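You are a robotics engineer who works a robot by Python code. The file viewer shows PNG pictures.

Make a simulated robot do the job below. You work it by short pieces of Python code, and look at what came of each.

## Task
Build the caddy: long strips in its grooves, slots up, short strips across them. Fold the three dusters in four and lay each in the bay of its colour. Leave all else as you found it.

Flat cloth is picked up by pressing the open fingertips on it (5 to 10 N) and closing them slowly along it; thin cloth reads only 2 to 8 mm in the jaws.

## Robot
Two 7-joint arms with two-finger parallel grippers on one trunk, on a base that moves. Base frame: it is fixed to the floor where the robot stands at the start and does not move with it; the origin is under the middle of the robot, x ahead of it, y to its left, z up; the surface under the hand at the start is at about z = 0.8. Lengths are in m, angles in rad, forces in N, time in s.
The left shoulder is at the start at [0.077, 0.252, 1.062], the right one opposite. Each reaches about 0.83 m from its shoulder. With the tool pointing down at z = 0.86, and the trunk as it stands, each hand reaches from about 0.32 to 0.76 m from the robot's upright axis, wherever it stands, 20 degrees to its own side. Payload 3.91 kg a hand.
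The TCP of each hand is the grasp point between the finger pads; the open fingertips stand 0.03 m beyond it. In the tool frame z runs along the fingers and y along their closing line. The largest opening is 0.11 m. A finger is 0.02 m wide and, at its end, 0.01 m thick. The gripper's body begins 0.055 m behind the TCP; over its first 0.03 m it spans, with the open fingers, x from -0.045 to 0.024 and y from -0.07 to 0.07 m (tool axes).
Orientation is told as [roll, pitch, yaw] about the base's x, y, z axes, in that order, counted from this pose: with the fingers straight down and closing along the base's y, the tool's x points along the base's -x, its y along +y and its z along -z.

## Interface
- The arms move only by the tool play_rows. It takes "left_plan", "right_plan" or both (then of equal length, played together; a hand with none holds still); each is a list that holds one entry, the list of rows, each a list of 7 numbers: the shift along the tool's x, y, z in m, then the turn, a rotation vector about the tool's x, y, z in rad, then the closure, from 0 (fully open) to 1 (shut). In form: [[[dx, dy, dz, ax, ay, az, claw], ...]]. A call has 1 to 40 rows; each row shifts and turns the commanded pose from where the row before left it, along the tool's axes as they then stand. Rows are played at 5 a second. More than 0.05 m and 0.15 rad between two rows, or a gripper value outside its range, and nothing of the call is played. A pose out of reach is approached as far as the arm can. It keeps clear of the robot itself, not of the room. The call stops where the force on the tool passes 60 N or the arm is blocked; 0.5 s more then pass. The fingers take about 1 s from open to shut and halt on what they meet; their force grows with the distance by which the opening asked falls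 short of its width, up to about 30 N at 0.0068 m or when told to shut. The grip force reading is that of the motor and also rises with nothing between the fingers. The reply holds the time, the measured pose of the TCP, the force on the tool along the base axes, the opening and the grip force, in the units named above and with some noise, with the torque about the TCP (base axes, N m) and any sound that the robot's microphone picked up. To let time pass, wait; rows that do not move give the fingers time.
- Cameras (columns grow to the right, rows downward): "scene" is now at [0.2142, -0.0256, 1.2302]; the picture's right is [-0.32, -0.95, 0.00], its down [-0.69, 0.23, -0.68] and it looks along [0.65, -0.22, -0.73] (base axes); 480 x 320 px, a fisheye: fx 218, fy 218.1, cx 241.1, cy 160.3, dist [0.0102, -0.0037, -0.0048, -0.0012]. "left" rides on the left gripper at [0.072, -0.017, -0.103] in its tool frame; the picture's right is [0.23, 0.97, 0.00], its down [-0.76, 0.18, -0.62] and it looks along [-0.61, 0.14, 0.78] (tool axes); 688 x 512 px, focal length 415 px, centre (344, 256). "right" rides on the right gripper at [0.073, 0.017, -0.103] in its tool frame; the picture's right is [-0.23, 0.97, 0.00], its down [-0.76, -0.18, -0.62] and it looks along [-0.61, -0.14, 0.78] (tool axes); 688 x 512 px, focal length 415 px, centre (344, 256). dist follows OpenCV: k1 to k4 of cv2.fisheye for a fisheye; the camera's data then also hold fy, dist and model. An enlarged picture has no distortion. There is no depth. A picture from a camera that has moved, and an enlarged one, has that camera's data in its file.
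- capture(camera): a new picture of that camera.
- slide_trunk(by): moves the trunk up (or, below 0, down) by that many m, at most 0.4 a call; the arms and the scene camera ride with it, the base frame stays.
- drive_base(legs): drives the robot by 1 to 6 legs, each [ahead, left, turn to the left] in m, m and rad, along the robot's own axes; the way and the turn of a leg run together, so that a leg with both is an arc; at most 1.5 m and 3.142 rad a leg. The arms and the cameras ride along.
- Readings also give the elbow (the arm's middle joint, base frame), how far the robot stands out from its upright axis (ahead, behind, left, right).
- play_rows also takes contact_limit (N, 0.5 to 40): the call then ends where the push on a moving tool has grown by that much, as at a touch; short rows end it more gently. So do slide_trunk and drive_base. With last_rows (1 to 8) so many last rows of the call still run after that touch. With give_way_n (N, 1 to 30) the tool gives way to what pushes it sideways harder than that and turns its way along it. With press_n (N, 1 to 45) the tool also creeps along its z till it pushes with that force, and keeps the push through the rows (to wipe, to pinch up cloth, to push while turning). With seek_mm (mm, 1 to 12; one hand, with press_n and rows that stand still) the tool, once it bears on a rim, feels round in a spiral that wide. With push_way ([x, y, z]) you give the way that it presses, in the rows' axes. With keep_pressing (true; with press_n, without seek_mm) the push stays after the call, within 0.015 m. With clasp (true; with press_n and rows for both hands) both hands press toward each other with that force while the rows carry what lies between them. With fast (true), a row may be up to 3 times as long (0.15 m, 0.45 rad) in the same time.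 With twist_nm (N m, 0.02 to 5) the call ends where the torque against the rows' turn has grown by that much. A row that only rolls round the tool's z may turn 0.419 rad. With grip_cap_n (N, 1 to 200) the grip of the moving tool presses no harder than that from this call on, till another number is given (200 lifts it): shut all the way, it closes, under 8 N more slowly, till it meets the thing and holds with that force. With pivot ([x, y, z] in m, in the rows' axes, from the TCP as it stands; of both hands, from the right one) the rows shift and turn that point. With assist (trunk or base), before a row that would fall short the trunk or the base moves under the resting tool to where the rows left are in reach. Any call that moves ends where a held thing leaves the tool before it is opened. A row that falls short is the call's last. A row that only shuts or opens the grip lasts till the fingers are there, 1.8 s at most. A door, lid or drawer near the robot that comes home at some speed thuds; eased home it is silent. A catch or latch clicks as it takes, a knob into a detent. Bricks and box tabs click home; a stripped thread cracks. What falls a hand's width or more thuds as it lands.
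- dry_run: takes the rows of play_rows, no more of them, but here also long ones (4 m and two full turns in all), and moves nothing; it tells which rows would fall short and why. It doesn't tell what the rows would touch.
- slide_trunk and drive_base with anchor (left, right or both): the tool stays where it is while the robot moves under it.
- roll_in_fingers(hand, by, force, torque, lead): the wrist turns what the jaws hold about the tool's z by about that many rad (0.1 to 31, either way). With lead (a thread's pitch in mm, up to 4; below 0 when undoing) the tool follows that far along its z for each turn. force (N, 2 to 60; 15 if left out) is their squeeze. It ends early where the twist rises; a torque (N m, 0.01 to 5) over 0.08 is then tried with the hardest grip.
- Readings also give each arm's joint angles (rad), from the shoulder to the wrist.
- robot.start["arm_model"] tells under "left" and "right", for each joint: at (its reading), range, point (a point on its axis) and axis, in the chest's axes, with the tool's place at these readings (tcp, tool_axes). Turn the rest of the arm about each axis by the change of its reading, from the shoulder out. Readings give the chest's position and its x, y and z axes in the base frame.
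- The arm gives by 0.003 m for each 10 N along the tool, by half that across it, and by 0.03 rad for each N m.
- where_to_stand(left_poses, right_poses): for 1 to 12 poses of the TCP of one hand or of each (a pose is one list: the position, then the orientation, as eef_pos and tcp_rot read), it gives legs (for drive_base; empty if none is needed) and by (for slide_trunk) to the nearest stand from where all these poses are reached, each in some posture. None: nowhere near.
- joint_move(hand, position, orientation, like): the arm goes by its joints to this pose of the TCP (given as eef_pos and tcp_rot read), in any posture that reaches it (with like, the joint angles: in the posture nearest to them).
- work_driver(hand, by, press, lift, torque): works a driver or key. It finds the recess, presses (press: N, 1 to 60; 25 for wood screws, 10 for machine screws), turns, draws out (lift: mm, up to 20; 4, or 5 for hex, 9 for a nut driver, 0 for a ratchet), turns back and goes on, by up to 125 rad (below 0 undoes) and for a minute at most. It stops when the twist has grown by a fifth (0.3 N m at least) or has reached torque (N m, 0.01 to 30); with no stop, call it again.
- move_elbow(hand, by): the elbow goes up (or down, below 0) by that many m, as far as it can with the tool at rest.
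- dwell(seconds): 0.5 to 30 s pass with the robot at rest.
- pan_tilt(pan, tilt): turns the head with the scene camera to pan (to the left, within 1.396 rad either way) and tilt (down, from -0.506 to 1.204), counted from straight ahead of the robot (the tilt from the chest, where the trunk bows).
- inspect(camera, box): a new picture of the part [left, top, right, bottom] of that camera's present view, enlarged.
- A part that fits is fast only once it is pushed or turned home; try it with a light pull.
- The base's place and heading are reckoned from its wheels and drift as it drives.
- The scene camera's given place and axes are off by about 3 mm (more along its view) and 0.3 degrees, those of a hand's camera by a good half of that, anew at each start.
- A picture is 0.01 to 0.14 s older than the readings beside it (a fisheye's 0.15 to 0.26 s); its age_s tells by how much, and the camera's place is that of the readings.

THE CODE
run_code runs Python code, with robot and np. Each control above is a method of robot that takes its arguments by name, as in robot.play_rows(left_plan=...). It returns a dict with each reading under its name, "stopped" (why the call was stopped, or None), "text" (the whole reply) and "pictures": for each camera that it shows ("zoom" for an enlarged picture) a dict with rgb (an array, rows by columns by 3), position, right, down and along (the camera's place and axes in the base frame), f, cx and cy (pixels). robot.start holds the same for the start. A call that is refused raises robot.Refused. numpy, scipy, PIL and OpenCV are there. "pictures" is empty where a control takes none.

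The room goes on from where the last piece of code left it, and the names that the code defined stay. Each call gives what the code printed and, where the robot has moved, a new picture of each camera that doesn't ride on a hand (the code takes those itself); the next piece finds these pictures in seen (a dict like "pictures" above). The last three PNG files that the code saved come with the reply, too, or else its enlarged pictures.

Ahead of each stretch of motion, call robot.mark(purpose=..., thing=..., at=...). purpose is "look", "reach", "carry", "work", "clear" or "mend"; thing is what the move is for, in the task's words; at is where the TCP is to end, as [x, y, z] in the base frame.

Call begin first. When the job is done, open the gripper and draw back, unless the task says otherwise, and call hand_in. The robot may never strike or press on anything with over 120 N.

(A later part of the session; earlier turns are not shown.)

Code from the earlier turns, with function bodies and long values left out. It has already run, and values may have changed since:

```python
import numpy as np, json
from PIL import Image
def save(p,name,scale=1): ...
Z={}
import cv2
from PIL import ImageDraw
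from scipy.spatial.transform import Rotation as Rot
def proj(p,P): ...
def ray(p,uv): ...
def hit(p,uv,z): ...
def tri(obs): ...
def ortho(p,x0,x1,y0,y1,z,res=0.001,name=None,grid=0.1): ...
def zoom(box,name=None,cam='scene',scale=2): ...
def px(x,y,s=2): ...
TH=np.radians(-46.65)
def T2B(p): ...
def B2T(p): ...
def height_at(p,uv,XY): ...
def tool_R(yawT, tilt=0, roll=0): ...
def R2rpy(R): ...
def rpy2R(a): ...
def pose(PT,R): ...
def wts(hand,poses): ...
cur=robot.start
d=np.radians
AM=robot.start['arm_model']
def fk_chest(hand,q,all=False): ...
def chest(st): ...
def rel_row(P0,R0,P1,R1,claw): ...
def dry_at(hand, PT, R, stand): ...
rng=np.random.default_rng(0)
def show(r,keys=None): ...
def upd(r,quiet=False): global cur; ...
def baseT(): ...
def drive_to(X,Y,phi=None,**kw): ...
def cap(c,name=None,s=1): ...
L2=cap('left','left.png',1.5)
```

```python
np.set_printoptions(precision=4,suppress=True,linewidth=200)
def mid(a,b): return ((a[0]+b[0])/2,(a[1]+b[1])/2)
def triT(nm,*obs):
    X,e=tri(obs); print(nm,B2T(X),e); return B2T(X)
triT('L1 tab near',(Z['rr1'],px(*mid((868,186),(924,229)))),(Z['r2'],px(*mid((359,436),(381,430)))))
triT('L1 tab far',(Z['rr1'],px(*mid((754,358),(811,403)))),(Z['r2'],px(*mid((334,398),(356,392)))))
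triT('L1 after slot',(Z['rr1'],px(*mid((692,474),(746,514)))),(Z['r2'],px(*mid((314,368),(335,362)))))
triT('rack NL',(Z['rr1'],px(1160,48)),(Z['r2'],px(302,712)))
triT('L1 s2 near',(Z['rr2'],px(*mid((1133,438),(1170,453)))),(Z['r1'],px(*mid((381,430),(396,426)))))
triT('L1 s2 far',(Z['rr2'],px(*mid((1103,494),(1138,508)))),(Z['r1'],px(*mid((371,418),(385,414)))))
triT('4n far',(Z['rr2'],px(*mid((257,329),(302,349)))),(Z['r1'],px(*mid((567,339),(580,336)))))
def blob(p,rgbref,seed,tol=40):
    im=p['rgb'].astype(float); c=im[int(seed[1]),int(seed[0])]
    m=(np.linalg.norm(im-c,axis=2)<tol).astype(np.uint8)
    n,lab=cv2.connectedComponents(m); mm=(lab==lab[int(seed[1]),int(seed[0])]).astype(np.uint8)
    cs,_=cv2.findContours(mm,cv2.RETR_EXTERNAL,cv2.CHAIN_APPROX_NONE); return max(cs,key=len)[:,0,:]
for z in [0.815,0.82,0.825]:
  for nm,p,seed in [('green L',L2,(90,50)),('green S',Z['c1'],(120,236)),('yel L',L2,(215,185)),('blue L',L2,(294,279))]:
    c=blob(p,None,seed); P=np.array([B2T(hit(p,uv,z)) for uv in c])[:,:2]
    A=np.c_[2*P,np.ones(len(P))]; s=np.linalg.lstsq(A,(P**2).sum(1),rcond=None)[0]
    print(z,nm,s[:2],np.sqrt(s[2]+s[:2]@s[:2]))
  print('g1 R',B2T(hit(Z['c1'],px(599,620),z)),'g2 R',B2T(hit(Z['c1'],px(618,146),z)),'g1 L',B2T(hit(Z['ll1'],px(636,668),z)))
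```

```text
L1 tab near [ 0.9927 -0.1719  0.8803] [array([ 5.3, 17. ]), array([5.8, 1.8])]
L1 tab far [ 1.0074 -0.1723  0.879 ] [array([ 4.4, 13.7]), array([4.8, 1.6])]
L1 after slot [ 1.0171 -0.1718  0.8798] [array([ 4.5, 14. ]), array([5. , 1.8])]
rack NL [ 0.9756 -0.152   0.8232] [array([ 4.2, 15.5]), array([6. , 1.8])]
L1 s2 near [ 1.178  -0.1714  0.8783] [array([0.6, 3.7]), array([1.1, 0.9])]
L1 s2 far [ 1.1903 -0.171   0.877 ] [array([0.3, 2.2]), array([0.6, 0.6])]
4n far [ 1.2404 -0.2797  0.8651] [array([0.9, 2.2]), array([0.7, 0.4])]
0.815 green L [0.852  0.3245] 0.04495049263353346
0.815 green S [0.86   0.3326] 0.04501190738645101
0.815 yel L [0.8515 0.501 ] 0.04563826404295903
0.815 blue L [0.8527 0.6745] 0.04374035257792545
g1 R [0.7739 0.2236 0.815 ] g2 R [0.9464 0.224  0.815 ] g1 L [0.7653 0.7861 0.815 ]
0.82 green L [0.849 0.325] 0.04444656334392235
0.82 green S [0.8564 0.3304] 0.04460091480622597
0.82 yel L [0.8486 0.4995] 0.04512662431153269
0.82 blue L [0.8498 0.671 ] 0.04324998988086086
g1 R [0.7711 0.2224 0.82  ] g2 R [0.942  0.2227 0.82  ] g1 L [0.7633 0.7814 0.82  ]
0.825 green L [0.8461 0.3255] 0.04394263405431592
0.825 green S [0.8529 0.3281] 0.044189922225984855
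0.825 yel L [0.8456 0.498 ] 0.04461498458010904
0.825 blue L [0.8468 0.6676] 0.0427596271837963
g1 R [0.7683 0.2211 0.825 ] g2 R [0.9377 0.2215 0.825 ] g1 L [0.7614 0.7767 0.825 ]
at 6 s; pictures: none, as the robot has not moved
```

```python
from scipy.interpolate import PchipInterpolator, CubicSpline
from scipy.spatial.transform import RotationSpline, Slerp
CLAW={'left':0.0,'right':0.0}
def W2C(w): return float(np.clip(1-w/0.11,0,1))
def now(h): return B2T(cur[h+'_eef_pos']),rpy2R(cur[h+'_tcp_rot'])
def dense(h,wps,start=None):
    # wps: list of (PT,R,claw); returns function of s in [0,1] and a cost length
    P0,R0=start if start is not None else now(h)
    Ps=[np.array(P0,float)]; Rs=[R0]; Cs=[CLAW[h]]
    for P,R,c in wps:
        Ps.append(np.array(P,float) if P is not None else Ps[-1]); Rs.append(R if R is not None else Rs[-1]); Cs.append(c if c is not None else Cs[-1])
    L=[0]
    for i in range(1,len(Ps)):
        a=np.linalg.norm(Rot.from_matrix(Rs[i-1].T@Rs[i]).as_rotvec())
        L.append(L[-1]+max(np.linalg.norm(Ps[i]-Ps[i-1]),a/3,abs(Cs[i]-Cs[i-1])*0.02,1e-4))
    L=np.array(L); s=L/L[-1]
    fp=PchipInterpolator(s,np.array(Ps)); sl=Slerp(s,Rot.from_matrix(np.array(Rs)))
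    return (lambda u:(fp(u),sl(np.clip(u,0,1)).as_matrix(),float(np.interp(u,s,Cs)))),L[-1]
def ease(n,ramp=2):
    v=np.array([min(1,(i+1)/(ramp+1),(n-i)/(ramp+1)) for i in range(n)]); return np.cumsum(v)/v.sum()
def rows_from(samples):
    rows=[]
    for (P0,R0,_),(P1,R1,c) in zip(samples[:-1],samples[1:]):
        rows.append([float(x) for x in rel_row(T2B(P0),R0,T2B(P1),R1,min(1,max(0,c)))])
    return rows
def plan(paths,step=0.04,n=None,ramp=2,hold=0,starts={}):
    fs={h:dense(h,w,starts.get(h)) for h,w in paths.items()}
    N=n or max(1,int(np.ceil(max(f[1] for f in fs.values())/step)))
    while True:
        u=np.r_[0,ease(N,ramp)]
        out={h:rows_from([f[0](x) for x in u]) for h,f in fs.items()}
        mx=max(max(np.linalg.norm(r[:3]) for r in R) for R in out.values()); ma=max(max(np.linalg.norm(r[3:6]) for r in R) for R in out.values())
        if mx<=(0.049 if n else min(step*1.15,0.049)) and ma<=min(0.147,0.147 if n else step*3.5): break
        N+=1
    for h in out: out[h]+= [[0,0,0,0,0,0,out[h][-1][6]]]*hold
    return out
def dry(paths,**k):
    o=plan(paths,**k); print('rows',len(next(iter(o.values()))))
    r=robot.dry_run(**{h+'_plan':[R] for h,R in o.items()}); print(r['text']); return o
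def play(o,quiet=False,**kw):
    r=robot.play_rows(**{h+'_plan':[R] for h,R in o.items()},**kw)
    for h,R in o.items(): CLAW[h]=R[-1][6]
    return upd(r,quiet)
def go(paths,step=0.04,n=None,ramp=2,hold=0,starts={},quiet=False,**kw):
    return play(plan(paths,step,n,ramp,hold,starts),quiet,**kw)
def mark(p,t,PT): robot.mark(purpose=p,thing=t,at=[float(x) for x in T2B(PT)])
RG=tool_R(0,d(30))
pa={'right':[([1.20,-0.172,0.945],RG,W2C(0.022))],'left':[([0.55,0.70,1.07],tool_R(0,d(25)),0)]}
dry(pa)
dry({'right':[([1.20,-0.172,0.945],RG,W2C(0.022)),([1.235,-0.172,0.87],RG,None),([1.22,-0.172,0.97],RG,None),([0.95,-0.15,0.98],tool_R(d(10),d(30)),None),([0.82,0.0,0.98],tool_R(d(75),d(30)),None),([0.88,0.35,0.96],tool_R(d(90),d(30)),None),([0.942,0.467,0.92],tool_R(d(90),d(30)),None),([0.942,0.467,0.87],tool_R(d(90),d(30)),None)]},n=38);
```

```text
rows 9
every row is in reach
rows 50
Traceback (most recent call last):
  File "code19", line 51, in <module>
    dry({'right':[([1.20,-0.172,0.945],RG,W2C(0.022)),([1.235,-0.172,0.87],RG,None),([1.22,-0.172,0.97],RG,None),([0.95,-0.15,0.98],tool_R(d(10),d(30)),None),([0.82,0.0,0.98],tool_R(d(75),d(30)),None),([0.88,0.35,0.96],tool_R(d(90),d(30)),None),([0.942,0.467,0.92],tool_R(d(90),d(30)),None),([0.942,0.467,0.87],tool_R(d(90),d(30)),None)]},n=38);
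    ~~~^^^^^^^^^^^^^^^^^^^^^^^^^^^^^^^^^^^^^^^^^^^^^^^^^^^^^^^^^^^^^^^^^^^^^^^^^^^^^^^^^^^^^^^^^^^^^^^^^^^^^^^^^^^^^^^^^^^^^^^^^^^^^^^^^^^^^^^^^^^^^^^^^^^^^^^^^^^^^^^^^^^^^^^^^^^^^^^^^^^^^^^^^^^^^^^^^^^^^^^^^^^^^^^^^^^^^^^^^^^^^^^^^^^^^^^^^^^^^^^^^^^^^^^^^^^^^^^^^^^^^^^^^^^^^^^^^^^^^^^^^^^^^^^^^^^^^^^^^^^^^^^^^^^^^^^^^^^^^^^^^^^^^^^^^^^^^^^^^
  File "code19", line 40, in dry
    r=robot.dry_run(**{h+'_plan':[R] for h,R in o.items()}); print(r['text']); return o
Refused: the rows must be a list of 1 to 40 entries
at 6 s; pictures: scene
```

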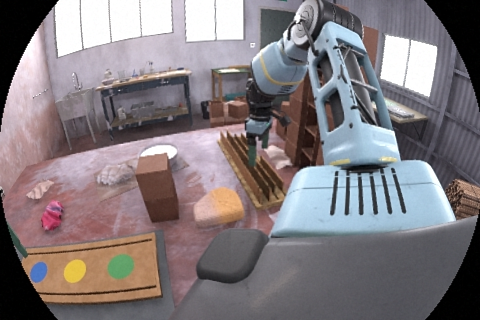

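```python
def dryw(paths):
    o={}
    for h,w in paths.items():
        P,R=now(h); S=[(P,R,CLAW[h])]
        for P1,R1,c in w: S.append((np.array(P1,float) if P1 is not None else S[-1][0],R1 if R1 is not None else S[-1][1],c if c is not None else S[-1][2]))
        o[h]=rows_from(S)
    r=robot.dry_run(**{h+'_plan':[R] for h,R in o.items()}); print(r['text']); return r
def RY(y,t=30): return tool_R(d(y),d(t))
dryw({'right':[([1.20,-0.172,0.945],RG,W2C(0.022)),([1.235,-0.172,0.87],RG,None),([1.225,-0.172,0.96],RG,None),([1.17,-0.08,1.13],RY(12),None),([1.06,0.2,1.15],RY(55),None),([0.96,0.42,1.10],RY(86),None),([0.942,0.467,0.93],RY(90),None),([0.942,0.467,0.87],RY(90),None)]})
mark('reach','long strip',[1.20,-0.172,0.945])
go(pa,step=0.035,hold=1)
R3=cap('right','right.png',1.5); L3=cap('left','left.png',1.5); S3=cap('scene','scene.png',2)
```

```text
right hand would fall short: row 6, 7, 8 (row 6: joint 2, 7 at its end (1 is at the shoulder); short by 0.03 m and 0.07 rad; another posture of the arm reaches the last pose; with assist the robot looks for a place from which the rows are in reach)
t 8.6 stopped None
left T [0.5496 0.7001 1.0707] rpy [-0.002, -0.438, -0.812] F [-0.6, -0.2, 0.2] Tq [0.04, -0.06, 0.03] w 0.11 g 0.1 q [1.941, 0.775, -1.239, 1.335, 1.581, -1.428, -0.267] elb [0.193 0.591 1.161]
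right T [ 1.1993 -0.1727  0.9454] rpy [0.0, -0.525, -0.812] F [-1.3, 0.0, 0.5] Tq [0.03, -0.13, 0.06] w 0.0219 g 0.0 q [-0.461, 2.3, -0.546, 1.115, 0.187, 0.379, 2.833] elb [ 0.848 -0.136  1.278]
base T [0.3169 0.0404] phi 46.99 chest [0.2863, -0.2, 1.1724] trunk [-0.425, 0.089] out [0.7, 0.28, 0.54, 0.83]
   left joints allow a turn about the tool's z of : [2.618, -3.142]
   right joints allow a turn about the tool's z of : [0.698, -6.283]
at 9 s; pictures: scene, right.png, left.png, scene.png
```

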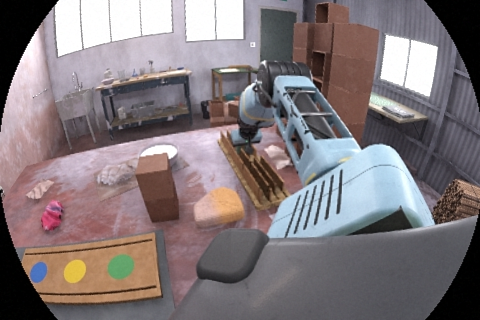

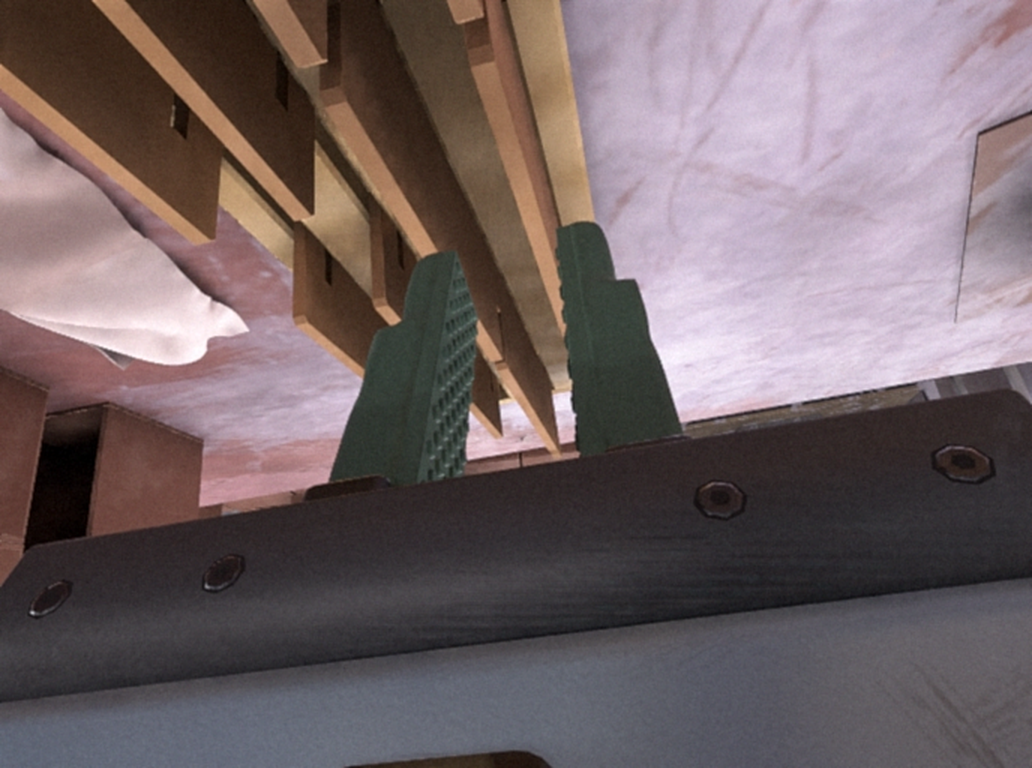

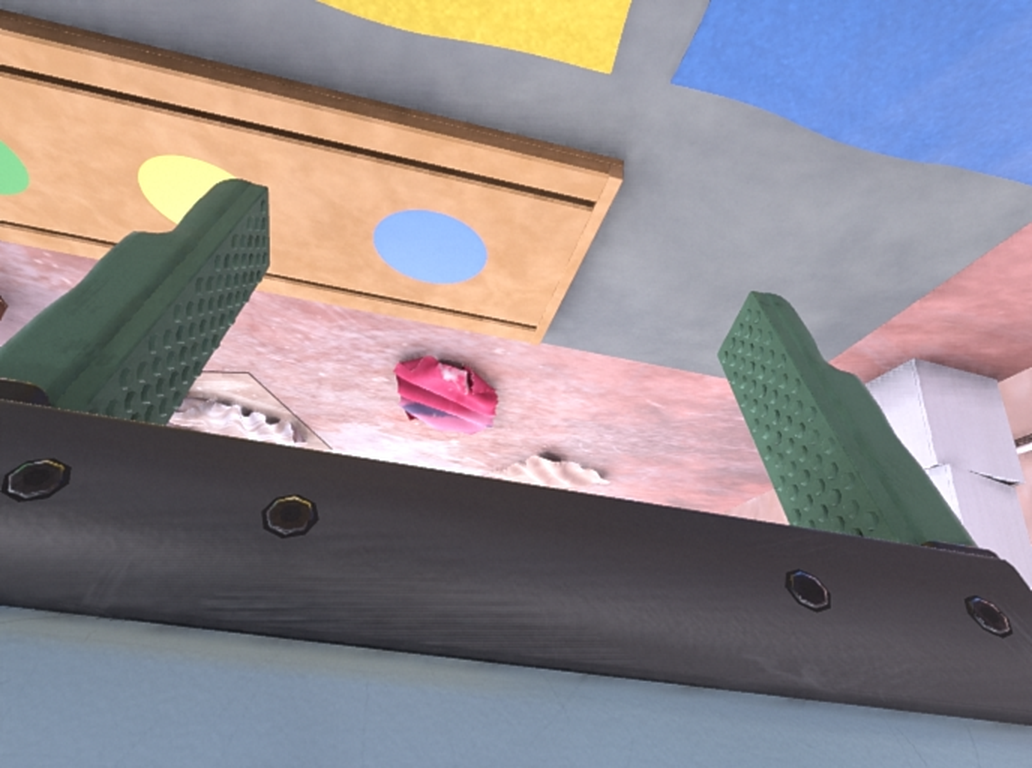

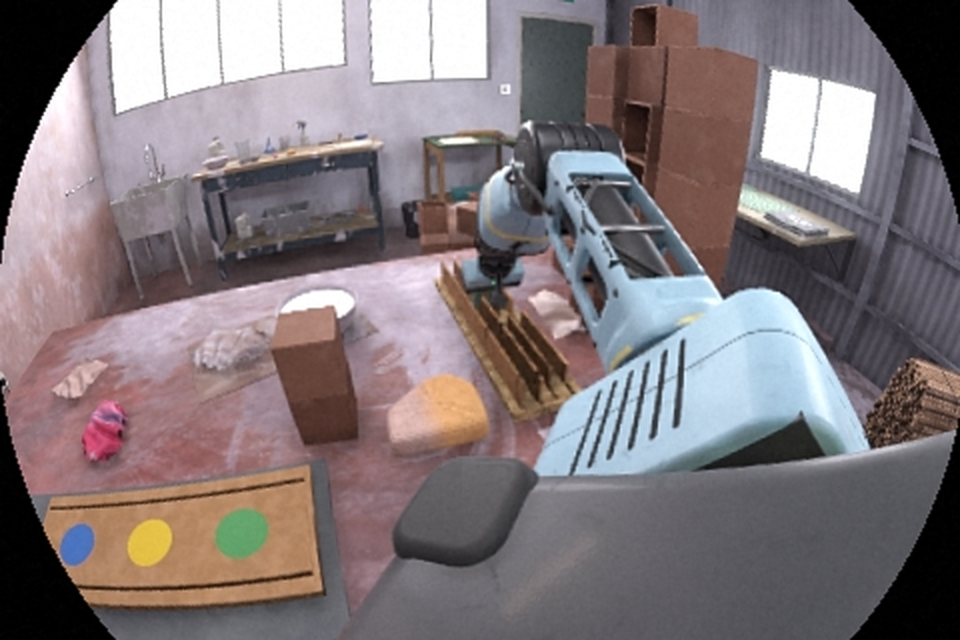

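```python
from scipy.optimize import least_squares
def fkT(h,q,st=None):
    c,C=chest(st or cur); P,R,pts=fk_chest(h,q,True)
    return B2T(c+C@P),C@R,[B2T(c+C@p) for p in pts]
def ik(h,PT,R,q0,w=0.003,lim=True):
    lo,hi=np.array(AM[h]['range']).T
    q0=np.clip(q0,lo+1e-3,hi-1e-3)
    def f(q):
        P,RR,_=fkT(h,q); return np.r_[P-PT,0.3*Rot.from_matrix(RR@R.T).as_rotvec(),w*(q-q0)]
    s=least_squares(f,q0,bounds=(lo,hi)); e=f(s.x)
    return s.x,np.linalg.norm(e[:6])
def sols(h,PT,R,n=60):
    lo,hi=np.array(AM[h]['range']).T; out=[]
    for i in range(n):
        q,e=ik(h,np.array(PT),R,rng.uniform(lo,hi),w=0.0005)
        if e<0.001: out.append((min((q-lo).min(),(hi-q).min()),q))
    out.sort(key=lambda x:-x[0]); return out
for PT,R in [([1.20,-0.172,0.945],RG),([0.942,0.467,0.87],RY(90)),([0.85,0.24,0.87],RY(0,0)),([0.85,0.41,0.87],RY(0,0)),([1.13,-0.245,0.865],RY(0,0))]:
    print(PT)
    for m,q in sols('right',PT,R,40)[:8]: print('  ',round(m,2),np.round(q,2),np.round(fkT('right',q)[2][3],2))
```

```text
[1.2, -0.172, 0.945]
   1.03 [ 1.57  1.48 -1.28  1.11  1.34 -0.97  0.53] [ 0.82 -0.27  1.15]
   1.0 [ 1.82  1.49 -1.56  1.11  1.37 -0.95  0.54] [ 0.82 -0.27  1.15]
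   0.79 [ 0.75  1.27 -0.05  1.11  0.98 -1.22  0.41] [ 0.81 -0.26  1.08]
   0.77 [-0.29  1.79  0.22  1.11  1.68 -0.74  0.55] [ 0.82 -0.26  1.21]
   0.7 [1.92 0.43 1.68 1.11 1.97 1.09 2.3 ] [0.86 0.01 1.14]
   0.6 [-0.26  1.97 -0.11  1.11  2.05 -0.56  0.46] [ 0.83 -0.23  1.24]
   0.58 [ 0.85  1.    0.34  1.11  0.57 -1.43  0.19] [ 0.81 -0.21  1.02]
   0.57 [ 2.19  0.5   1.99  1.11 -1.55 -0.83 -0.91] [ 0.86 -0.01  1.21]
[0.942, 0.467, 0.87]
   0.61 [ 1.73  0.27 -1.39  0.65  1.57 -0.95 -0.48] [0.8  0.1  1.08]
   0.61 [ 1.72  0.27 -1.39  0.65  1.56 -0.96 -0.48] [0.8  0.1  1.08]
   0.61 [ 1.82  0.27 -1.68  0.65  1.84 -0.86 -0.49] [0.8 0.1 1.1]
   0.61 [ 1.65  0.25 -1.14  0.65  1.34 -1.03 -0.49] [0.79 0.1  1.07]
   0.61 [ 1.76  0.27 -1.5   0.65  1.66 -0.92 -0.48] [0.8  0.1  1.09]
   0.6 [ 1.58  0.2  -0.85  0.65  1.09 -1.12 -0.52] [0.78 0.11 1.05]
   0.6 [ 1.58  0.2  -0.84  0.65  1.08 -1.13 -0.53] [0.78 0.11 1.05]
   0.51 [ 1.51  0.11 -0.48  0.65  0.77 -1.22 -0.6 ] [0.77 0.12 1.03]
[0.85, 0.24, 0.87]
   0.58 [ 1.76  0.82 -1.57  1.71  1.39 -1.43  1.72] [ 0.87 -0.06  1.11]
   0.51 [ 2.11  0.76 -2.05  1.71 -1.54  1.16 -1.4 ] [ 0.87 -0.04  1.18]
   0.49 [ 2.12  0.75 -2.08  1.71 -1.53  1.15 -1.4 ] [ 0.87 -0.04  1.18]
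   0.46 [ 1.6   0.81 -1.35  1.71  1.3  -1.55  1.7 ] [ 0.86 -0.07  1.08]
   0.28 [ 1.37  0.74 -1.02  1.71  1.14 -1.73  1.63] [ 0.84 -0.07  1.02]
   0.22 [ 2.3   0.65 -2.35  1.71  1.77 -0.97  1.72] [ 0.86 -0.02  1.23]
   0.19 [ 2.31  0.64 -2.37  1.71 -1.36  0.95 -1.43] [ 0.86 -0.02  1.23]
   0.13 [ 1.21  0.64 -0.77  1.71  0.99 -1.88  1.55] [ 0.82 -0.06  0.98]
[0.85, 0.41, 0.87]
   0.65 [ 1.9   0.25 -1.77  0.95 -1.51  1.34 -1.63] [0.8  0.11 1.13]
   0.64 [ 1.94  0.24 -1.86  0.95 -1.44  1.3  -1.63] [0.8  0.12 1.14]
   0.64 [ 1.87  0.26 -1.71  0.95  1.57 -1.37  1.51] [0.8  0.11 1.12]
   0.64 [ 1.87  0.26 -1.7   0.95 -1.57  1.37 -1.63] [0.8  0.11 1.12]
   0.63 [ 1.97  0.23 -1.93  0.95 -1.37  1.27 -1.64] [0.8  0.12 1.15]
   0.62 [ 1.86  0.26 -1.67  0.95  1.55 -1.38  1.51] [0.8  0.11 1.12]
   0.61 [ 1.85  0.26 -1.65  0.95  1.53 -1.39  1.51] [0.8  0.11 1.12]
   0.58 [ 1.81  0.26 -1.57  0.95 -1.68  1.43 -1.63] [0.8  0.11 1.11]
[1.13, -0.245, 0.865]
   0.66 [ 1.56  1.38 -1.47  0.7   1.77 -1.31  0.1 ] [ 0.83 -0.25  1.13]
   0.66 [ 1.8   1.38 -1.84  0.7   1.9  -1.26  0.09] [ 0.83 -0.24  1.14]
   0.64 [ 1.3   1.36 -1.06  0.7   1.61 -1.37  0.11] [ 0.83 -0.25  1.12]
   0.62 [ 1.24  1.36 -0.94  0.7   1.57 -1.38  0.11] [ 0.83 -0.25  1.11]
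   0.62 [ 1.79  0.73  1.81  0.7  -1.56 -1.39 -0.63] [ 0.87 -0.09  1.11]
   0.6 [ 1.17  1.34 -0.83  0.7   1.51 -1.4   0.11] [ 0.83 -0.25  1.11]
   0.6 [ 1.17  1.34 -0.83  0.7   1.51 -1.4   0.11] [ 0.83 -0.25  1.11]
   0.6 [ 1.16  1.34 -0.8   0.7   1.5  -1.41  0.11] [ 0.83 -0.25  1.11]
at 9 s; pictures: none, as the robot has not moved
```

```python
qn=np.array(cur['right_joint angles'])
Pa=np.array([1.17,-0.14,1.02]); qa,e=ik('right',Pa,RG,qn); print(qa,e)
for Pb in [[1.19,-0.15,0.99],[1.19,-0.172,0.99]]:
  for seed in [[1.8,1.45,-1.55,1.11,1.37,-0.95,0.54],[1.4,1.45,-1.1,1.11,1.37,-0.95,0.54]]:
    qb,e=ik('right',np.array(Pb),RG,np.array(seed)); print('qb',qb,e)
    for s in np.linspace(0,1,7):
        P,R,pts=fkT('right',qa+(qb-qa)*s); print('  ',np.round(P,3),'z',np.round(B2T(R[:,2]),2),'x',np.round(B2T(R[:,0]),2),'elb',np.round(pts[3],2),'wr',np.round(pts[5],2))
```

```text
[-0.2483  2.4922 -0.696   1.3355  0.1992  0.3958  2.8897] 2.3550003184124212e-05
qb [ 1.8847  1.5055 -1.4872  1.2116  1.2887 -1.101   0.5929] 1.4619818367108258e-05
   [ 1.17 -0.14  1.02] z [ 0.5   0.   -0.87] x [-0.87  0.   -0.5 ] elb [ 0.82 -0.11  1.35] wr [ 1.08 -0.14  1.18]
   [ 1.206 -0.237  1.104] z [ 0.78  0.01 -0.62] x [-0.62  0.09 -0.78] elb [ 0.78 -0.2   1.36] wr [ 1.06 -0.24  1.22]
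   [ 1.205 -0.335  1.122] z [ 0.89 -0.13 -0.44] x [-0.41  0.18 -0.89] elb [ 0.76 -0.28  1.33] wr [ 1.04 -0.31  1.21]
   [ 1.193 -0.388  1.076] z [ 0.85 -0.29 -0.44] x [-0.37  0.25 -0.89] elb [ 0.75 -0.33  1.27] wr [ 1.03 -0.33  1.16]
   [ 1.188 -0.366  1.007] z [ 0.75 -0.32 -0.58] x [-0.5   0.3  -0.81] elb [ 0.75 -0.34  1.21] wr [ 1.05 -0.3   1.12]
   [ 1.192 -0.276  0.967] z [ 0.63 -0.2  -0.75] x [-0.71  0.24 -0.66] elb [ 0.78 -0.32  1.17] wr [ 1.07 -0.24  1.11]
   [ 1.19 -0.15  0.99] z [ 0.5   0.   -0.87] x [-0.87  0.   -0.5 ] elb [ 0.81 -0.28  1.16] wr [ 1.09 -0.15  1.15]
qb [ 1.4867  1.4967 -1.046   1.2116  1.2507 -1.1307  0.5827] 1.4706792420173949e-05
   [ 1.17 -0.14  1.02] z [ 0.5   0.   -0.87] x [-0.87  0.   -0.5 ] elb [ 0.82 -0.11  1.35] wr [ 1.08 -0.14  1.18]
   [ 1.211 -0.206  1.09 ] z [ 0.77  0.05 -0.63] x [-0.64  0.06 -0.77] elb [ 0.79 -0.19  1.35] wr [ 1.06 -0.21  1.21]
   [ 1.223 -0.282  1.116] z [ 0.89 -0.07 -0.44] x [-0.43  0.13 -0.89] elb [ 0.77 -0.26  1.33] wr [ 1.05 -0.27  1.2 ]
   [ 1.218 -0.333  1.093] z [ 0.88 -0.23 -0.41] x [-0.38  0.18 -0.91] elb [ 0.76 -0.31  1.28] wr [ 1.05 -0.29  1.17]
   [ 1.21 -0.33  1.04] z [ 0.79 -0.3  -0.54] x [-0.49  0.23 -0.84] elb [ 0.77 -0.32  1.23] wr [ 1.06 -0.27  1.14]
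   [ 1.203 -0.263  0.994] z [ 0.66 -0.22 -0.72] x [-0.69  0.2  -0.69] elb [ 0.79 -0.31  1.18] wr [ 1.08 -0.22  1.13]
   [ 1.19 -0.15  0.99] z [ 0.5   0.   -0.87] x [-0.87  0.   -0.5 ] elb [ 0.81 -0.28  1.15] wr [ 1.09 -0.15  1.15]
qb [ 1.877   1.5358 -1.4839  1.1934  1.316  -1.0849  0.5414] 1.1243007336489864e-05
   [ 1.17 -0.14  1.02] z [ 0.5   0.   -0.87] x [-0.87  0.   -0.5 ] elb [ 0.82 -0.11  1.35] wr [ 1.08 -0.14  1.18]
   [ 1.207 -0.236  1.108] z [ 0.79  0.01 -0.62] x [-0.62  0.08 -0.78] elb [ 0.78 -0.2   1.36] wr [ 1.06 -0.24  1.22]
   [ 1.206 -0.336  1.13 ] z [ 0.89 -0.14 -0.43] x [-0.41  0.17 -0.9 ] elb [ 0.76 -0.28  1.33] wr [ 1.04 -0.31  1.21]
   [ 1.193 -0.394  1.087] z [ 0.85 -0.3  -0.43] x [-0.37  0.23 -0.9 ] elb [ 0.74 -0.33  1.28] wr [ 1.03 -0.34  1.17]
   [ 1.186 -0.38   1.018] z [ 0.75 -0.34 -0.57] x [-0.5   0.28 -0.82] elb [ 0.75 -0.34  1.22] wr [ 1.04 -0.32  1.13]
   [ 1.19  -0.295  0.974] z [ 0.63 -0.22 -0.75] x [-0.71  0.24 -0.66] elb [ 0.78 -0.32  1.18] wr [ 1.07 -0.25  1.12]
   [ 1.19  -0.172  0.99 ] z [ 0.5   0.   -0.87] x [-0.87  0.   -0.5 ] elb [ 0.81 -0.29  1.16] wr [ 1.09 -0.17  1.15]
qb [ 1.4658  1.5309 -1.048   1.1934  1.2943 -1.1016  0.5363] 1.0667064060931325e-05
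   [ 1.17 -0.14  1.02] z [ 0.5   0.   -0.87] x [-0.87  0.   -0.5 ] elb [ 0.82 -0.11  1.35] wr [ 1.08 -0.14  1.18]
   [ 1.212 -0.205  1.092] z [ 0.77  0.05 -0.63] x [-0.64  0.05 -0.77] elb [ 0.79 -0.19  1.36] wr [ 1.07 -0.21  1.21]
   [ 1.224 -0.282  1.122] z [ 0.89 -0.07 -0.44] x [-0.43  0.11 -0.89] elb [ 0.77 -0.26  1.33] wr [ 1.05 -0.27  1.21]
   [ 1.218 -0.338  1.102] z [ 0.88 -0.24 -0.41] x [-0.38  0.16 -0.91] elb [ 0.76 -0.3   1.29] wr [ 1.05 -0.29  1.18]
   [ 1.209 -0.341  1.049] z [ 0.79 -0.31 -0.53] x [-0.49  0.21 -0.85] elb [ 0.77 -0.32  1.23] wr [ 1.06 -0.28  1.15]
   [ 1.201 -0.281  1.   ] z [ 0.66 -0.22 -0.72] x [-0.69  0.19 -0.69] elb [ 0.78 -0.32  1.19] wr [ 1.08 -0.24  1.14]
   [ 1.19  -0.172  0.99 ] z [ 0.5   0.   -0.87] x [-0.87  0.   -0.5 ] elb [ 0.81 -0.29  1.16] wr [ 1.09 -0.17  1.15]
at 9 s; pictures: none, as the robot has not moved
```

```python
def swing(qa,qb):
    ys=[];zs=[];wy=[];P0=fkT('right',qa)[0];P1=fkT('right',qb)[0];dv=[]
    for s in np.linspace(0,1,13):
        P,R,pts=fkT('right',qa+(qb-qa)*s); ys.append(P[1]); zs.append(P[2]); wy.append(pts[5][1])
        t=np.clip((P-P0)@(P1-P0)/max(1e-9,(P1-P0)@(P1-P0)),0,1); dv.append(np.linalg.norm(P-P0-t*(P1-P0)))
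    return min(ys),max(ys),min(zs),min(wy),max(dv)
def ikq1(h,PT,R,q0,j,val):
    lo,hi=np.array(AM[h]['range']).T
    def f(q):
        P,RR,_=fkT(h,q); return np.r_[P-PT,0.3*Rot.from_matrix(RR@R.T).as_rotvec(),0.1*(q[j]-val),0.0003*(q-q0)]
    s=least_squares(f,np.clip(q0,lo+1e-3,hi-1e-3),bounds=(lo,hi)); return s.x,np.linalg.norm(f(s.x)[:7])
for Pa in [[1.19,-0.16,1.0],[1.12,-0.1,1.05]]:
  qa,e=ik('right',np.array(Pa),RG,qn); print('A',Pa,qa,e)
  for Pb in [[1.19,-0.16,1.0],[1.15,-0.08,1.03]]:
    q=np.array([1.4,1.45,-1.1,1.11,1.37,-0.95,0.54])
    for v in [1.4,1.1,0.8,0.6]:
        q,e=ikq1('right',np.array(Pb),RG,q,0,v); print('  ',Pb,np.round(q,2),round(e,4),np.round(swing(qa,q),3))
```

```text
A [1.19, -0.16, 1.0] [-0.322   2.4029 -0.6541  1.2042  0.1882  0.4294  2.8677] 1.29114224689511e-05
   [1.19, -0.16, 1.0] [ 1.4   1.51 -0.93  1.2   1.25 -1.15  0.55] 0.0 [-0.338 -0.16   0.995 -0.286  0.198]
   [1.19, -0.16, 1.0] [ 1.1   1.49 -0.58  1.2   1.21 -1.19  0.54] 0.0 [-0.297 -0.16   1.    -0.251  0.166]
   [1.19, -0.16, 1.0] [ 0.8   1.33 -0.04  1.2   1.   -1.34  0.46] 0.0 [-0.249 -0.16   1.    -0.206  0.132]
   [1.19, -0.16, 1.0] [ 0.63  1.42 -0.    1.26  1.1  -1.25  0.52] 0.0091 [-0.228 -0.157  0.999 -0.194  0.111]
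   [1.15, -0.08, 1.03] [ 1.4   1.47 -0.82  1.46  1.13 -1.35  0.79] 0.0 [-0.282 -0.08   1.    -0.25   0.143]
   [1.15, -0.08, 1.03] [ 1.1   1.42 -0.45  1.46  1.06 -1.41  0.76] 0.0 [-0.239 -0.08   1.    -0.217  0.11 ]
   [1.15, -0.08, 1.03] [ 0.85  1.25 -0.    1.48  0.88 -1.55  0.66] 0.0076 [-0.193 -0.083  1.    -0.19   0.079]
   [1.15, -0.08, 1.03] [ 0.68  1.4  -0.    1.53  1.02 -1.42  0.75] 0.0189 [-0.174 -0.089  1.    -0.18   0.065]
A [1.12, -0.1, 1.05] [-0.0672  2.5656 -0.6962  1.5684  0.0506  0.3215  3.002 ] 0.019320034004884457
   [1.19, -0.16, 1.0] [ 1.4   1.51 -0.93  1.2   1.25 -1.15  0.55] 0.0 [-0.302 -0.109  1.    -0.256  0.181]
   [1.19, -0.16, 1.0] [ 1.1   1.49 -0.58  1.2   1.21 -1.19  0.54] 0.0 [-0.261 -0.109  1.    -0.218  0.157]
   [1.19, -0.16, 1.0] [ 0.8   1.33 -0.04  1.2   1.   -1.34  0.46] 0.0 [-0.213 -0.097  1.    -0.168  0.147]
   [1.19, -0.16, 1.0] [ 0.63  1.42 -0.    1.26  1.1  -1.25  0.52] 0.0091 [-0.193 -0.091  0.999 -0.164  0.13 ]
   [1.15, -0.08, 1.03] [ 1.4   1.47 -0.82  1.46  1.13 -1.35  0.79] 0.0 [-0.24  -0.08   1.026 -0.213  0.162]
   [1.15, -0.08, 1.03] [ 1.1   1.42 -0.45  1.46  1.06 -1.41  0.76] 0.0 [-0.193 -0.08   1.03  -0.174  0.135]
   [1.15, -0.08, 1.03] [ 0.85  1.25 -0.    1.48  0.88 -1.55  0.66] 0.0076 [-0.145 -0.083  1.028 -0.135  0.117]
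   [1.15, -0.08, 1.03] [ 0.68  1.4  -0.    1.53  1.02 -1.42  0.75] 0.0189 [-0.128 -0.085  1.027 -0.128  0.101]
at 9 s; pictures: none, as the robot has not moved
```

```python
mark('reach','long strip',[1.185,-0.14,0.995])
go({'right':[([1.19,-0.16,0.995],RG,None)]},step=0.03,quiet=True)
Pb=np.array([1.185,-0.14,0.995])
qb,e=ikq1('right',Pb,RG,np.array([1.1,1.42,-0.45,1.3,1.06,-1.3,0.6]),0,1.0); print(qb,e,swing(np.array(cur['right_joint angles']),qb))
ps=pose(Pb,RG)
r=upd(robot.joint_move(hand='right',position=[float(x) for x in ps[:3]],orientation=[float(x) for x in ps[3:]],like=[float(x) for x in qb]))
dryw({'right':[([1.22,-0.172,0.925],RG,W2C(0.022)),([1.235,-0.172,0.87],RG,None),([1.225,-0.172,0.96],RG,None),([1.17,-0.08,1.13],RY(12),None),([1.06,0.2,1.15],RY(55),None),([0.96,0.42,1.10],RY(86),None),([0.942,0.467,0.93],RY(90),None),([0.942,0.467,0.87],RY(90),None)]})
R4=cap('right','right.png',1.5)
```

```text
[ 1.      1.4444 -0.4432  1.2506  1.1439 -1.2263  0.5862] 1.402239531204794e-07 (np.float64(-0.27127915762022314), np.float64(-0.139999934200372), np.float64(0.9950000314422771), np.float64(-0.23201337093983337), np.float64(0.14287527229873692))
t 13.3 stopped None
left T [0.5495 0.6998 1.0704] rpy [-0.002, -0.436, -0.812] F [-0.5, 0.0, 0.5] Tq [0.03, -0.04, 0.02] w 0.11 g 0.1 q [1.941, 0.777, -1.239, 1.339, 1.581, -1.429, -0.265] elb [0.192 0.591 1.161]
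right T [ 1.185  -0.1395  0.9949] rpy [0.002, -0.524, -0.817] F [-1.3, 0.2, 0.7] Tq [0.0, -0.12, 0.05] w 0.0219 g 0.2 q [0.956, 1.429, -0.374, 1.251, 1.122, -1.243, 0.581] elb [ 0.814 -0.274  1.128]
base T [0.3169 0.0404] phi 46.99 chest [0.2867, -0.1999, 1.172] trunk [-0.425, 0.089] out [0.7, 0.28, 0.54, 0.79]
every row is in reach
at 13 s; pictures: scene, right.png
```

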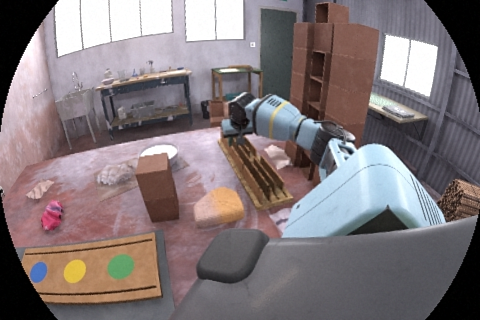

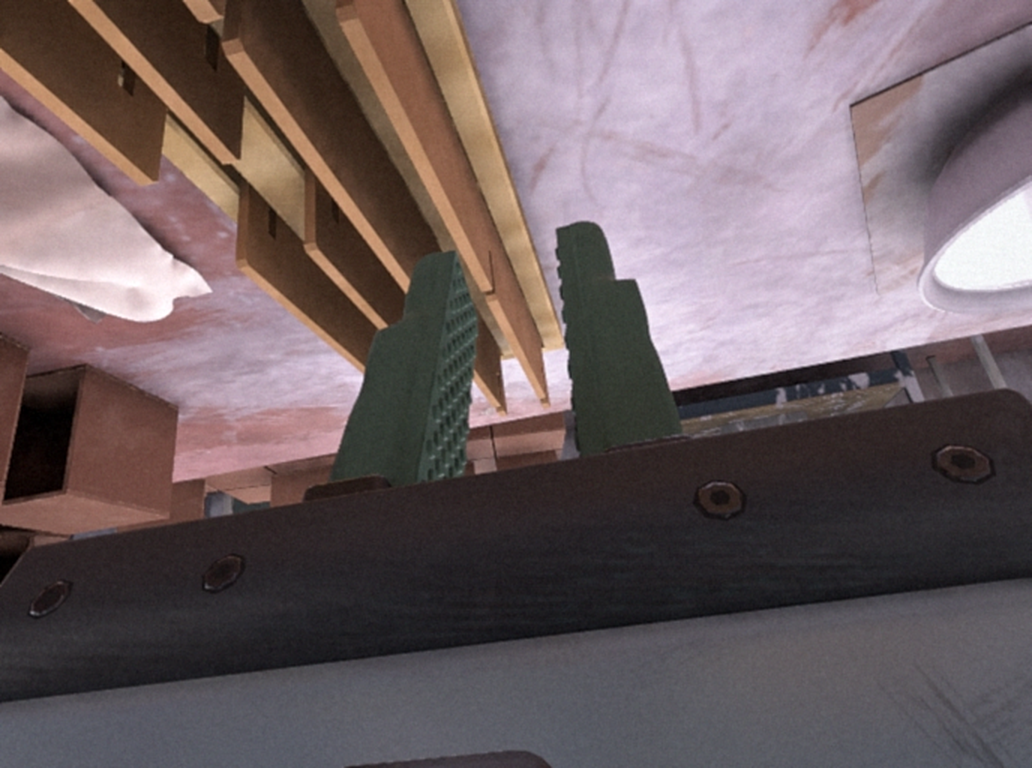

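```python
def overlay(p,segs,name,s=2,pts=[],col=(0,255,255)):
    I=Image.fromarray(p['rgb']); I=I.resize((int(I.width*s),int(I.height*s)),Image.LANCZOS); D=ImageDraw.Draw(I)
    for sg in segs:
        a,b=np.array(sg[0],float),np.array(sg[1],float); c=sg[2] if len(sg)>2 else col
        P=np.array([T2B(a+(b-a)*t) for t in np.linspace(0,1,40)])
        ok=((P-p['position'])@p['along'])>0.01
        uv=(proj(p,P[ok])+0.5)*s-0.5
        if len(uv)>1: D.line([tuple(np.clip(x,-5000,5000)) for x in uv],fill=c,width=1)
    for P in pts:
        u,v=(proj(p,T2B(P))+0.5)*s-0.5; D.ellipse([u-3,v-3,u+3,v+3],outline=(255,0,0))
    I.save(name)
def hitT(p,uv,z,s=2): return B2T(hit(p,px(*uv,s),z))
Z['a']=zoom([190,0,330,105],'z1.png','right')
Z['b']=zoom([270,160,420,285],'z2.png','right')
```

```text
at 13 s; pictures: z1.png, z2.png
```

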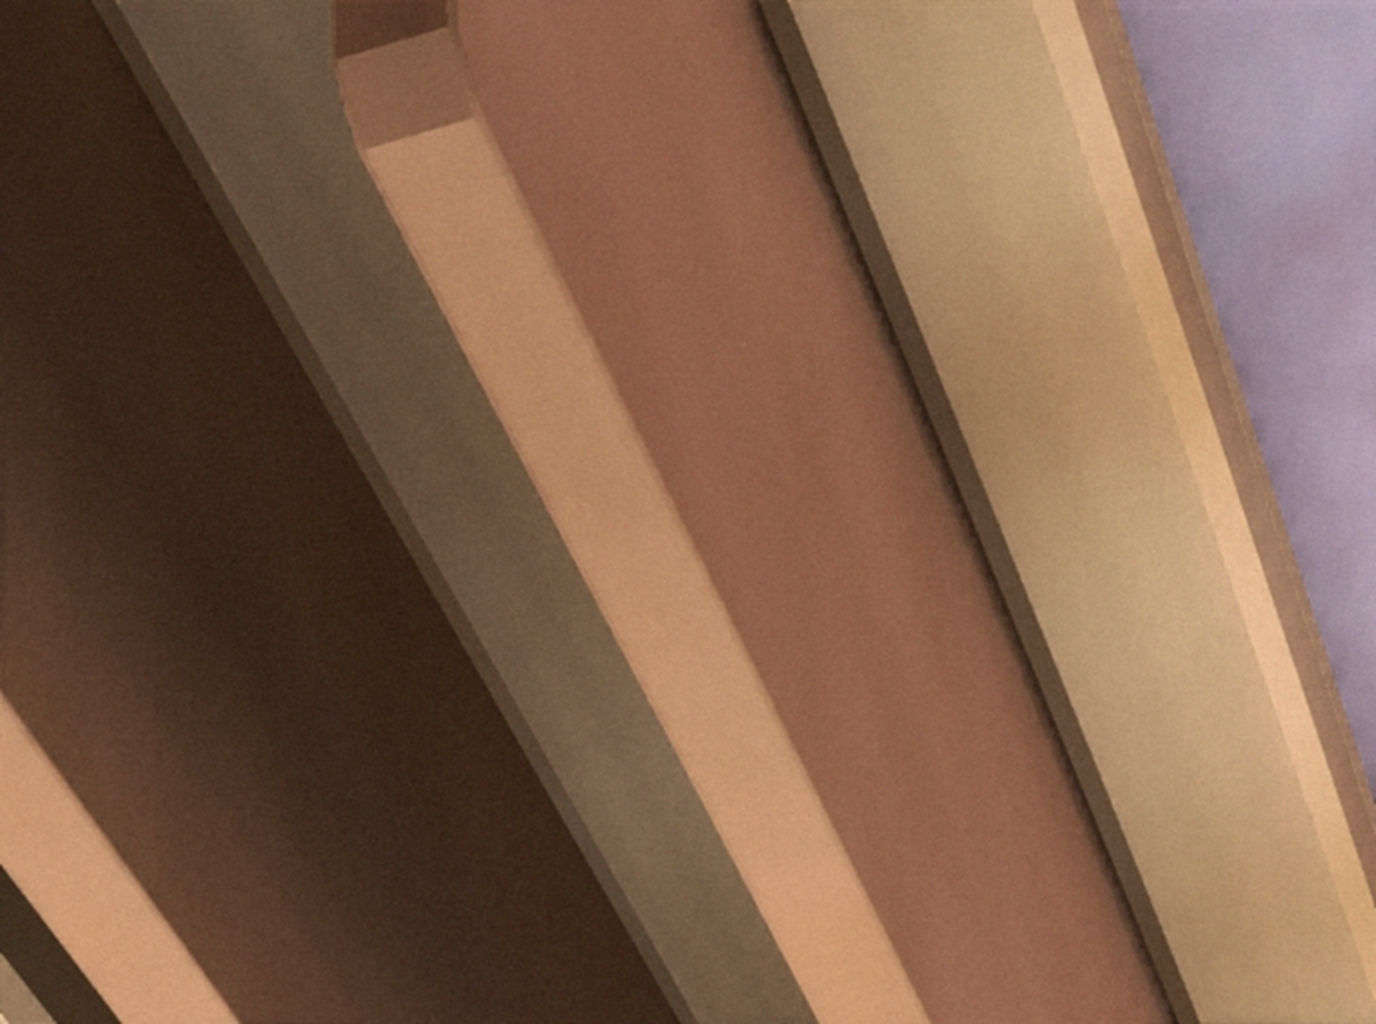

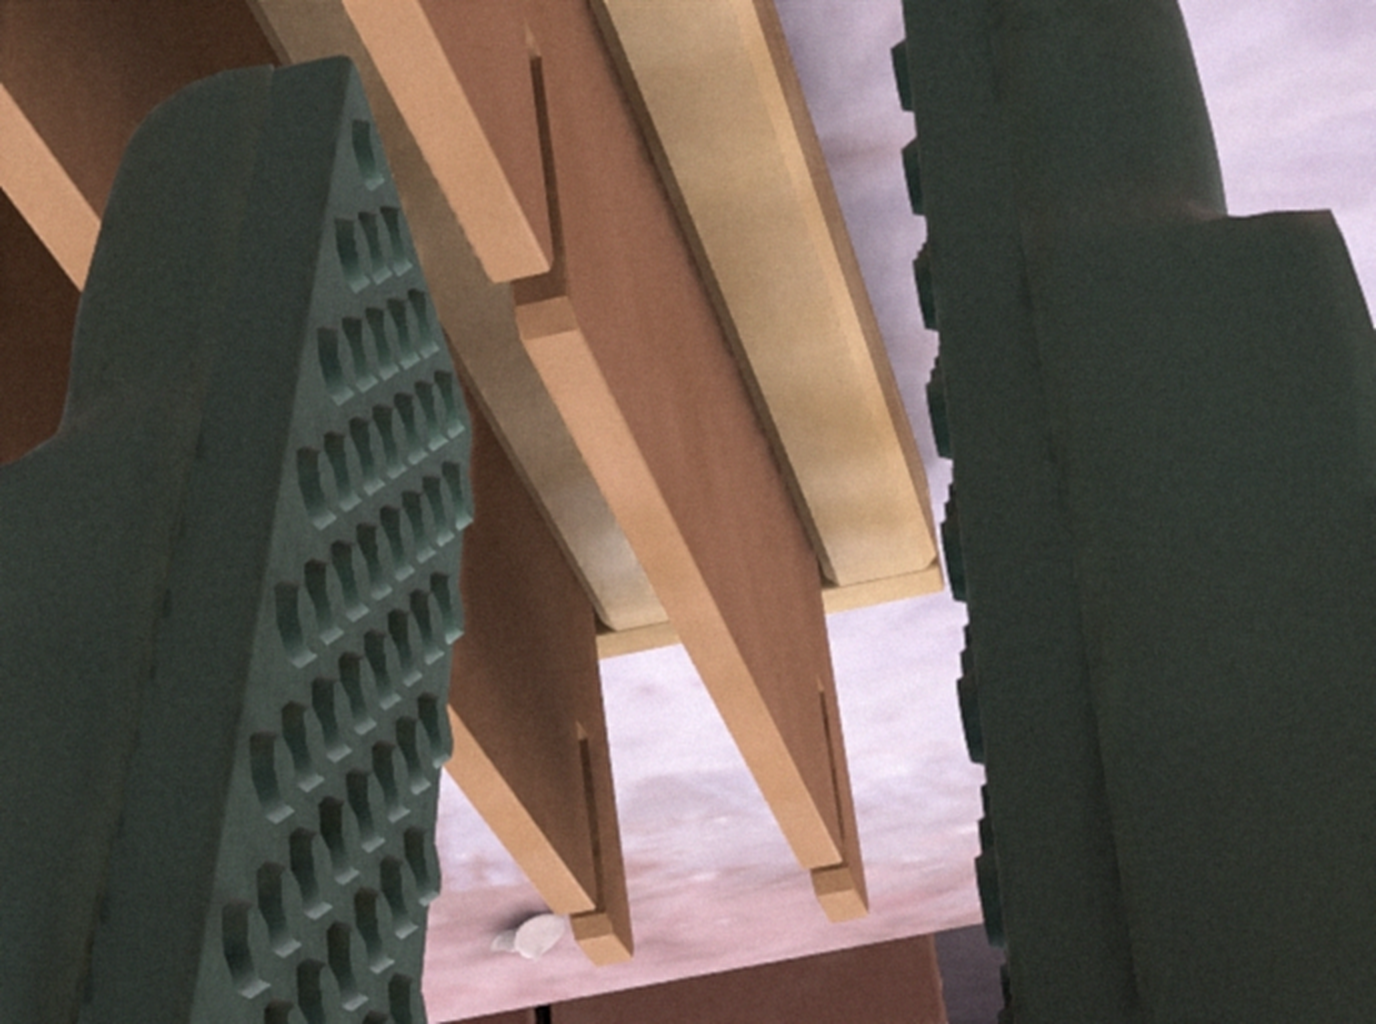

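```python
for z in [0.874,0.877,0.88,0.883]:
    a1=hitT(Z['a'],(365,150),z); a2=hitT(Z['a'],(473,118),z)
    b=hitT(Z['b'],mid((525,340),(577,328)),z); c=hitT(Z['b'],mid((817,897),(854,889)),z); e=hitT(Z['b'],mid((830,921),(867,913)),z)
    a=(a1+a2)/2
    print(z,a,b,c,e,'thick',np.linalg.norm(a1-a2),'pitch',b[0]-a[0],c[0]-b[0], 'L2 far',hitT(Z['b'],mid((595,966),(633,956)),z))
# finger corners in tool frame
P,R=now('right')
def toolpt(h,v): P,R=now(h); return B2T(T2B(P)+R@np.array(v))
for v in [(0.01,-0.011,0.03),(-0.01,-0.011,0.03),(0.01,0.011,0.03)]:
    print(v,(proj(Z['b'],T2B(toolpt('right',v)))+0.5)*2-0.5)
```

```text
0.874 [ 1.1911 -0.1767  0.874 ] [ 1.3689 -0.1757  0.874 ] [ 1.5487 -0.1749  0.874 ] [ 1.5603 -0.1747  0.874 ] thick 0.005312888839289352 pitch 0.17785858757068929 0.17974897321455097 L2 far [ 1.5615 -0.2122  0.874 ]
0.877 [ 1.189  -0.1758  0.877 ] [ 1.3637 -0.1747  0.877 ] [ 1.5404 -0.174   0.877 ] [ 1.5519 -0.1738  0.877 ] thick 0.0052213399218977215 pitch 0.17479382155855805 0.1766516330672585 L2 far [ 1.553  -0.2106  0.877 ]
0.88 [ 1.1869 -0.1748  0.88  ] [ 1.3586 -0.1738  0.88  ] [ 1.5321 -0.173   0.88  ] [ 1.5434 -0.1729  0.88  ] thick 0.005129791004506155 pitch 0.17172905554642637 0.17355429291996582 L2 far [ 1.5445 -0.209   0.88  ]
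0.883 [ 1.1848 -0.1739  0.883 ] [ 1.3534 -0.1729  0.883 ] [ 1.5239 -0.1721  0.883 ] [ 1.5349 -0.172   0.883 ] thick 0.005038242087114607 pitch 0.1686642895342949 0.17045695277267336 L2 far [ 1.536  -0.2075  0.883 ]
(0.01, -0.011, 0.03) [362.791  100.6029]
(-0.01, -0.011, 0.03) [483.7429 476.9422]
(0.01, 0.011, 0.03) [859.8971  -5.9185]
at 13 s; pictures: none, as the robot has not moved
```

```python
RG1=RY(0.3)
mark('reach','long strip',[1.236,-0.1745,0.869])
go({'right':[([1.218,-0.1735,0.93],RG1,None),([1.228,-0.1745,0.90],RG1,None),([1.236,-0.1745,0.869],RG1,None)]},step=0.025,quiet=True)
show(cur)
def grip(h,c,rows=1,quiet=False,**kw):
    return play({h:[[0,0,0,0,0,0,float(c)]]*rows},quiet,**kw)
grip('right',1.0)
R5=cap('right','right.png',1.5)
Z['a']=zoom([230,118,280,168],'z1.png')
```

```text
t 15.4 stopped None
left T [0.5495 0.6998 1.0705] rpy [-0.002, -0.438, -0.811] F [-0.6, 0.1, 0.6] Tq [0.03, -0.05, 0.02] w 0.11 g 0.1 q [1.941, 0.777, -1.239, 1.339, 1.581, -1.429, -0.265] elb [0.192 0.591 1.161]
right T [ 1.2358 -0.1749  0.8693] rpy [0.002, -0.524, -0.812] F [-1.4, -0.1, 0.6] Tq [0.04, -0.14, 0.07] w 0.0219 g 0.0 q [1.117, 1.133, -0.415, 0.689, 1.007, -1.0, 0.215] elb [ 0.835 -0.205  1.065]
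base T [0.3169 0.0404] phi 46.99 chest [0.2867, -0.1999, 1.172] trunk [-0.425, 0.089] out [0.7, 0.28, 0.54, 0.85]
   right joints allow a turn about the tool's z of : [2.967, -3.142]
t 15.9 stopped None
left T [0.5496 0.6996 1.0705] rpy [-0.002, -0.438, -0.811] F [-0.6, 0.2, 0.6] Tq [0.01, -0.05, 0.01] w 0.11 g 0.0 q [1.941, 0.777, -1.239, 1.339, 1.581, -1.429, -0.265] elb [0.192 0.591 1.161]
right T [ 1.2359 -0.1758  0.8696] rpy [0.0, -0.524, -0.812] F [-2.4, -1.1, 0.3] Tq [-0.06, -0.09, 0.08] w 0.0058 g 30.0 q [1.115, 1.134, -0.417, 0.689, 1.005, -1.0, 0.215] elb [ 0.835 -0.205  1.065]
base T [0.3169 0.0404] phi 46.99 chest [0.2865, -0.2, 1.172] trunk [-0.425, 0.089] out [0.7, 0.28, 0.54, 0.85]
   left_mean force : [-0.57, 0.12, 0.57]
   right_mean force : [-1.75, -0.59, 0.58]
   right joints allow a turn about the tool's z of : [2.967, -3.142]
at 16 s; pictures: scene, right.png, z1.png
```

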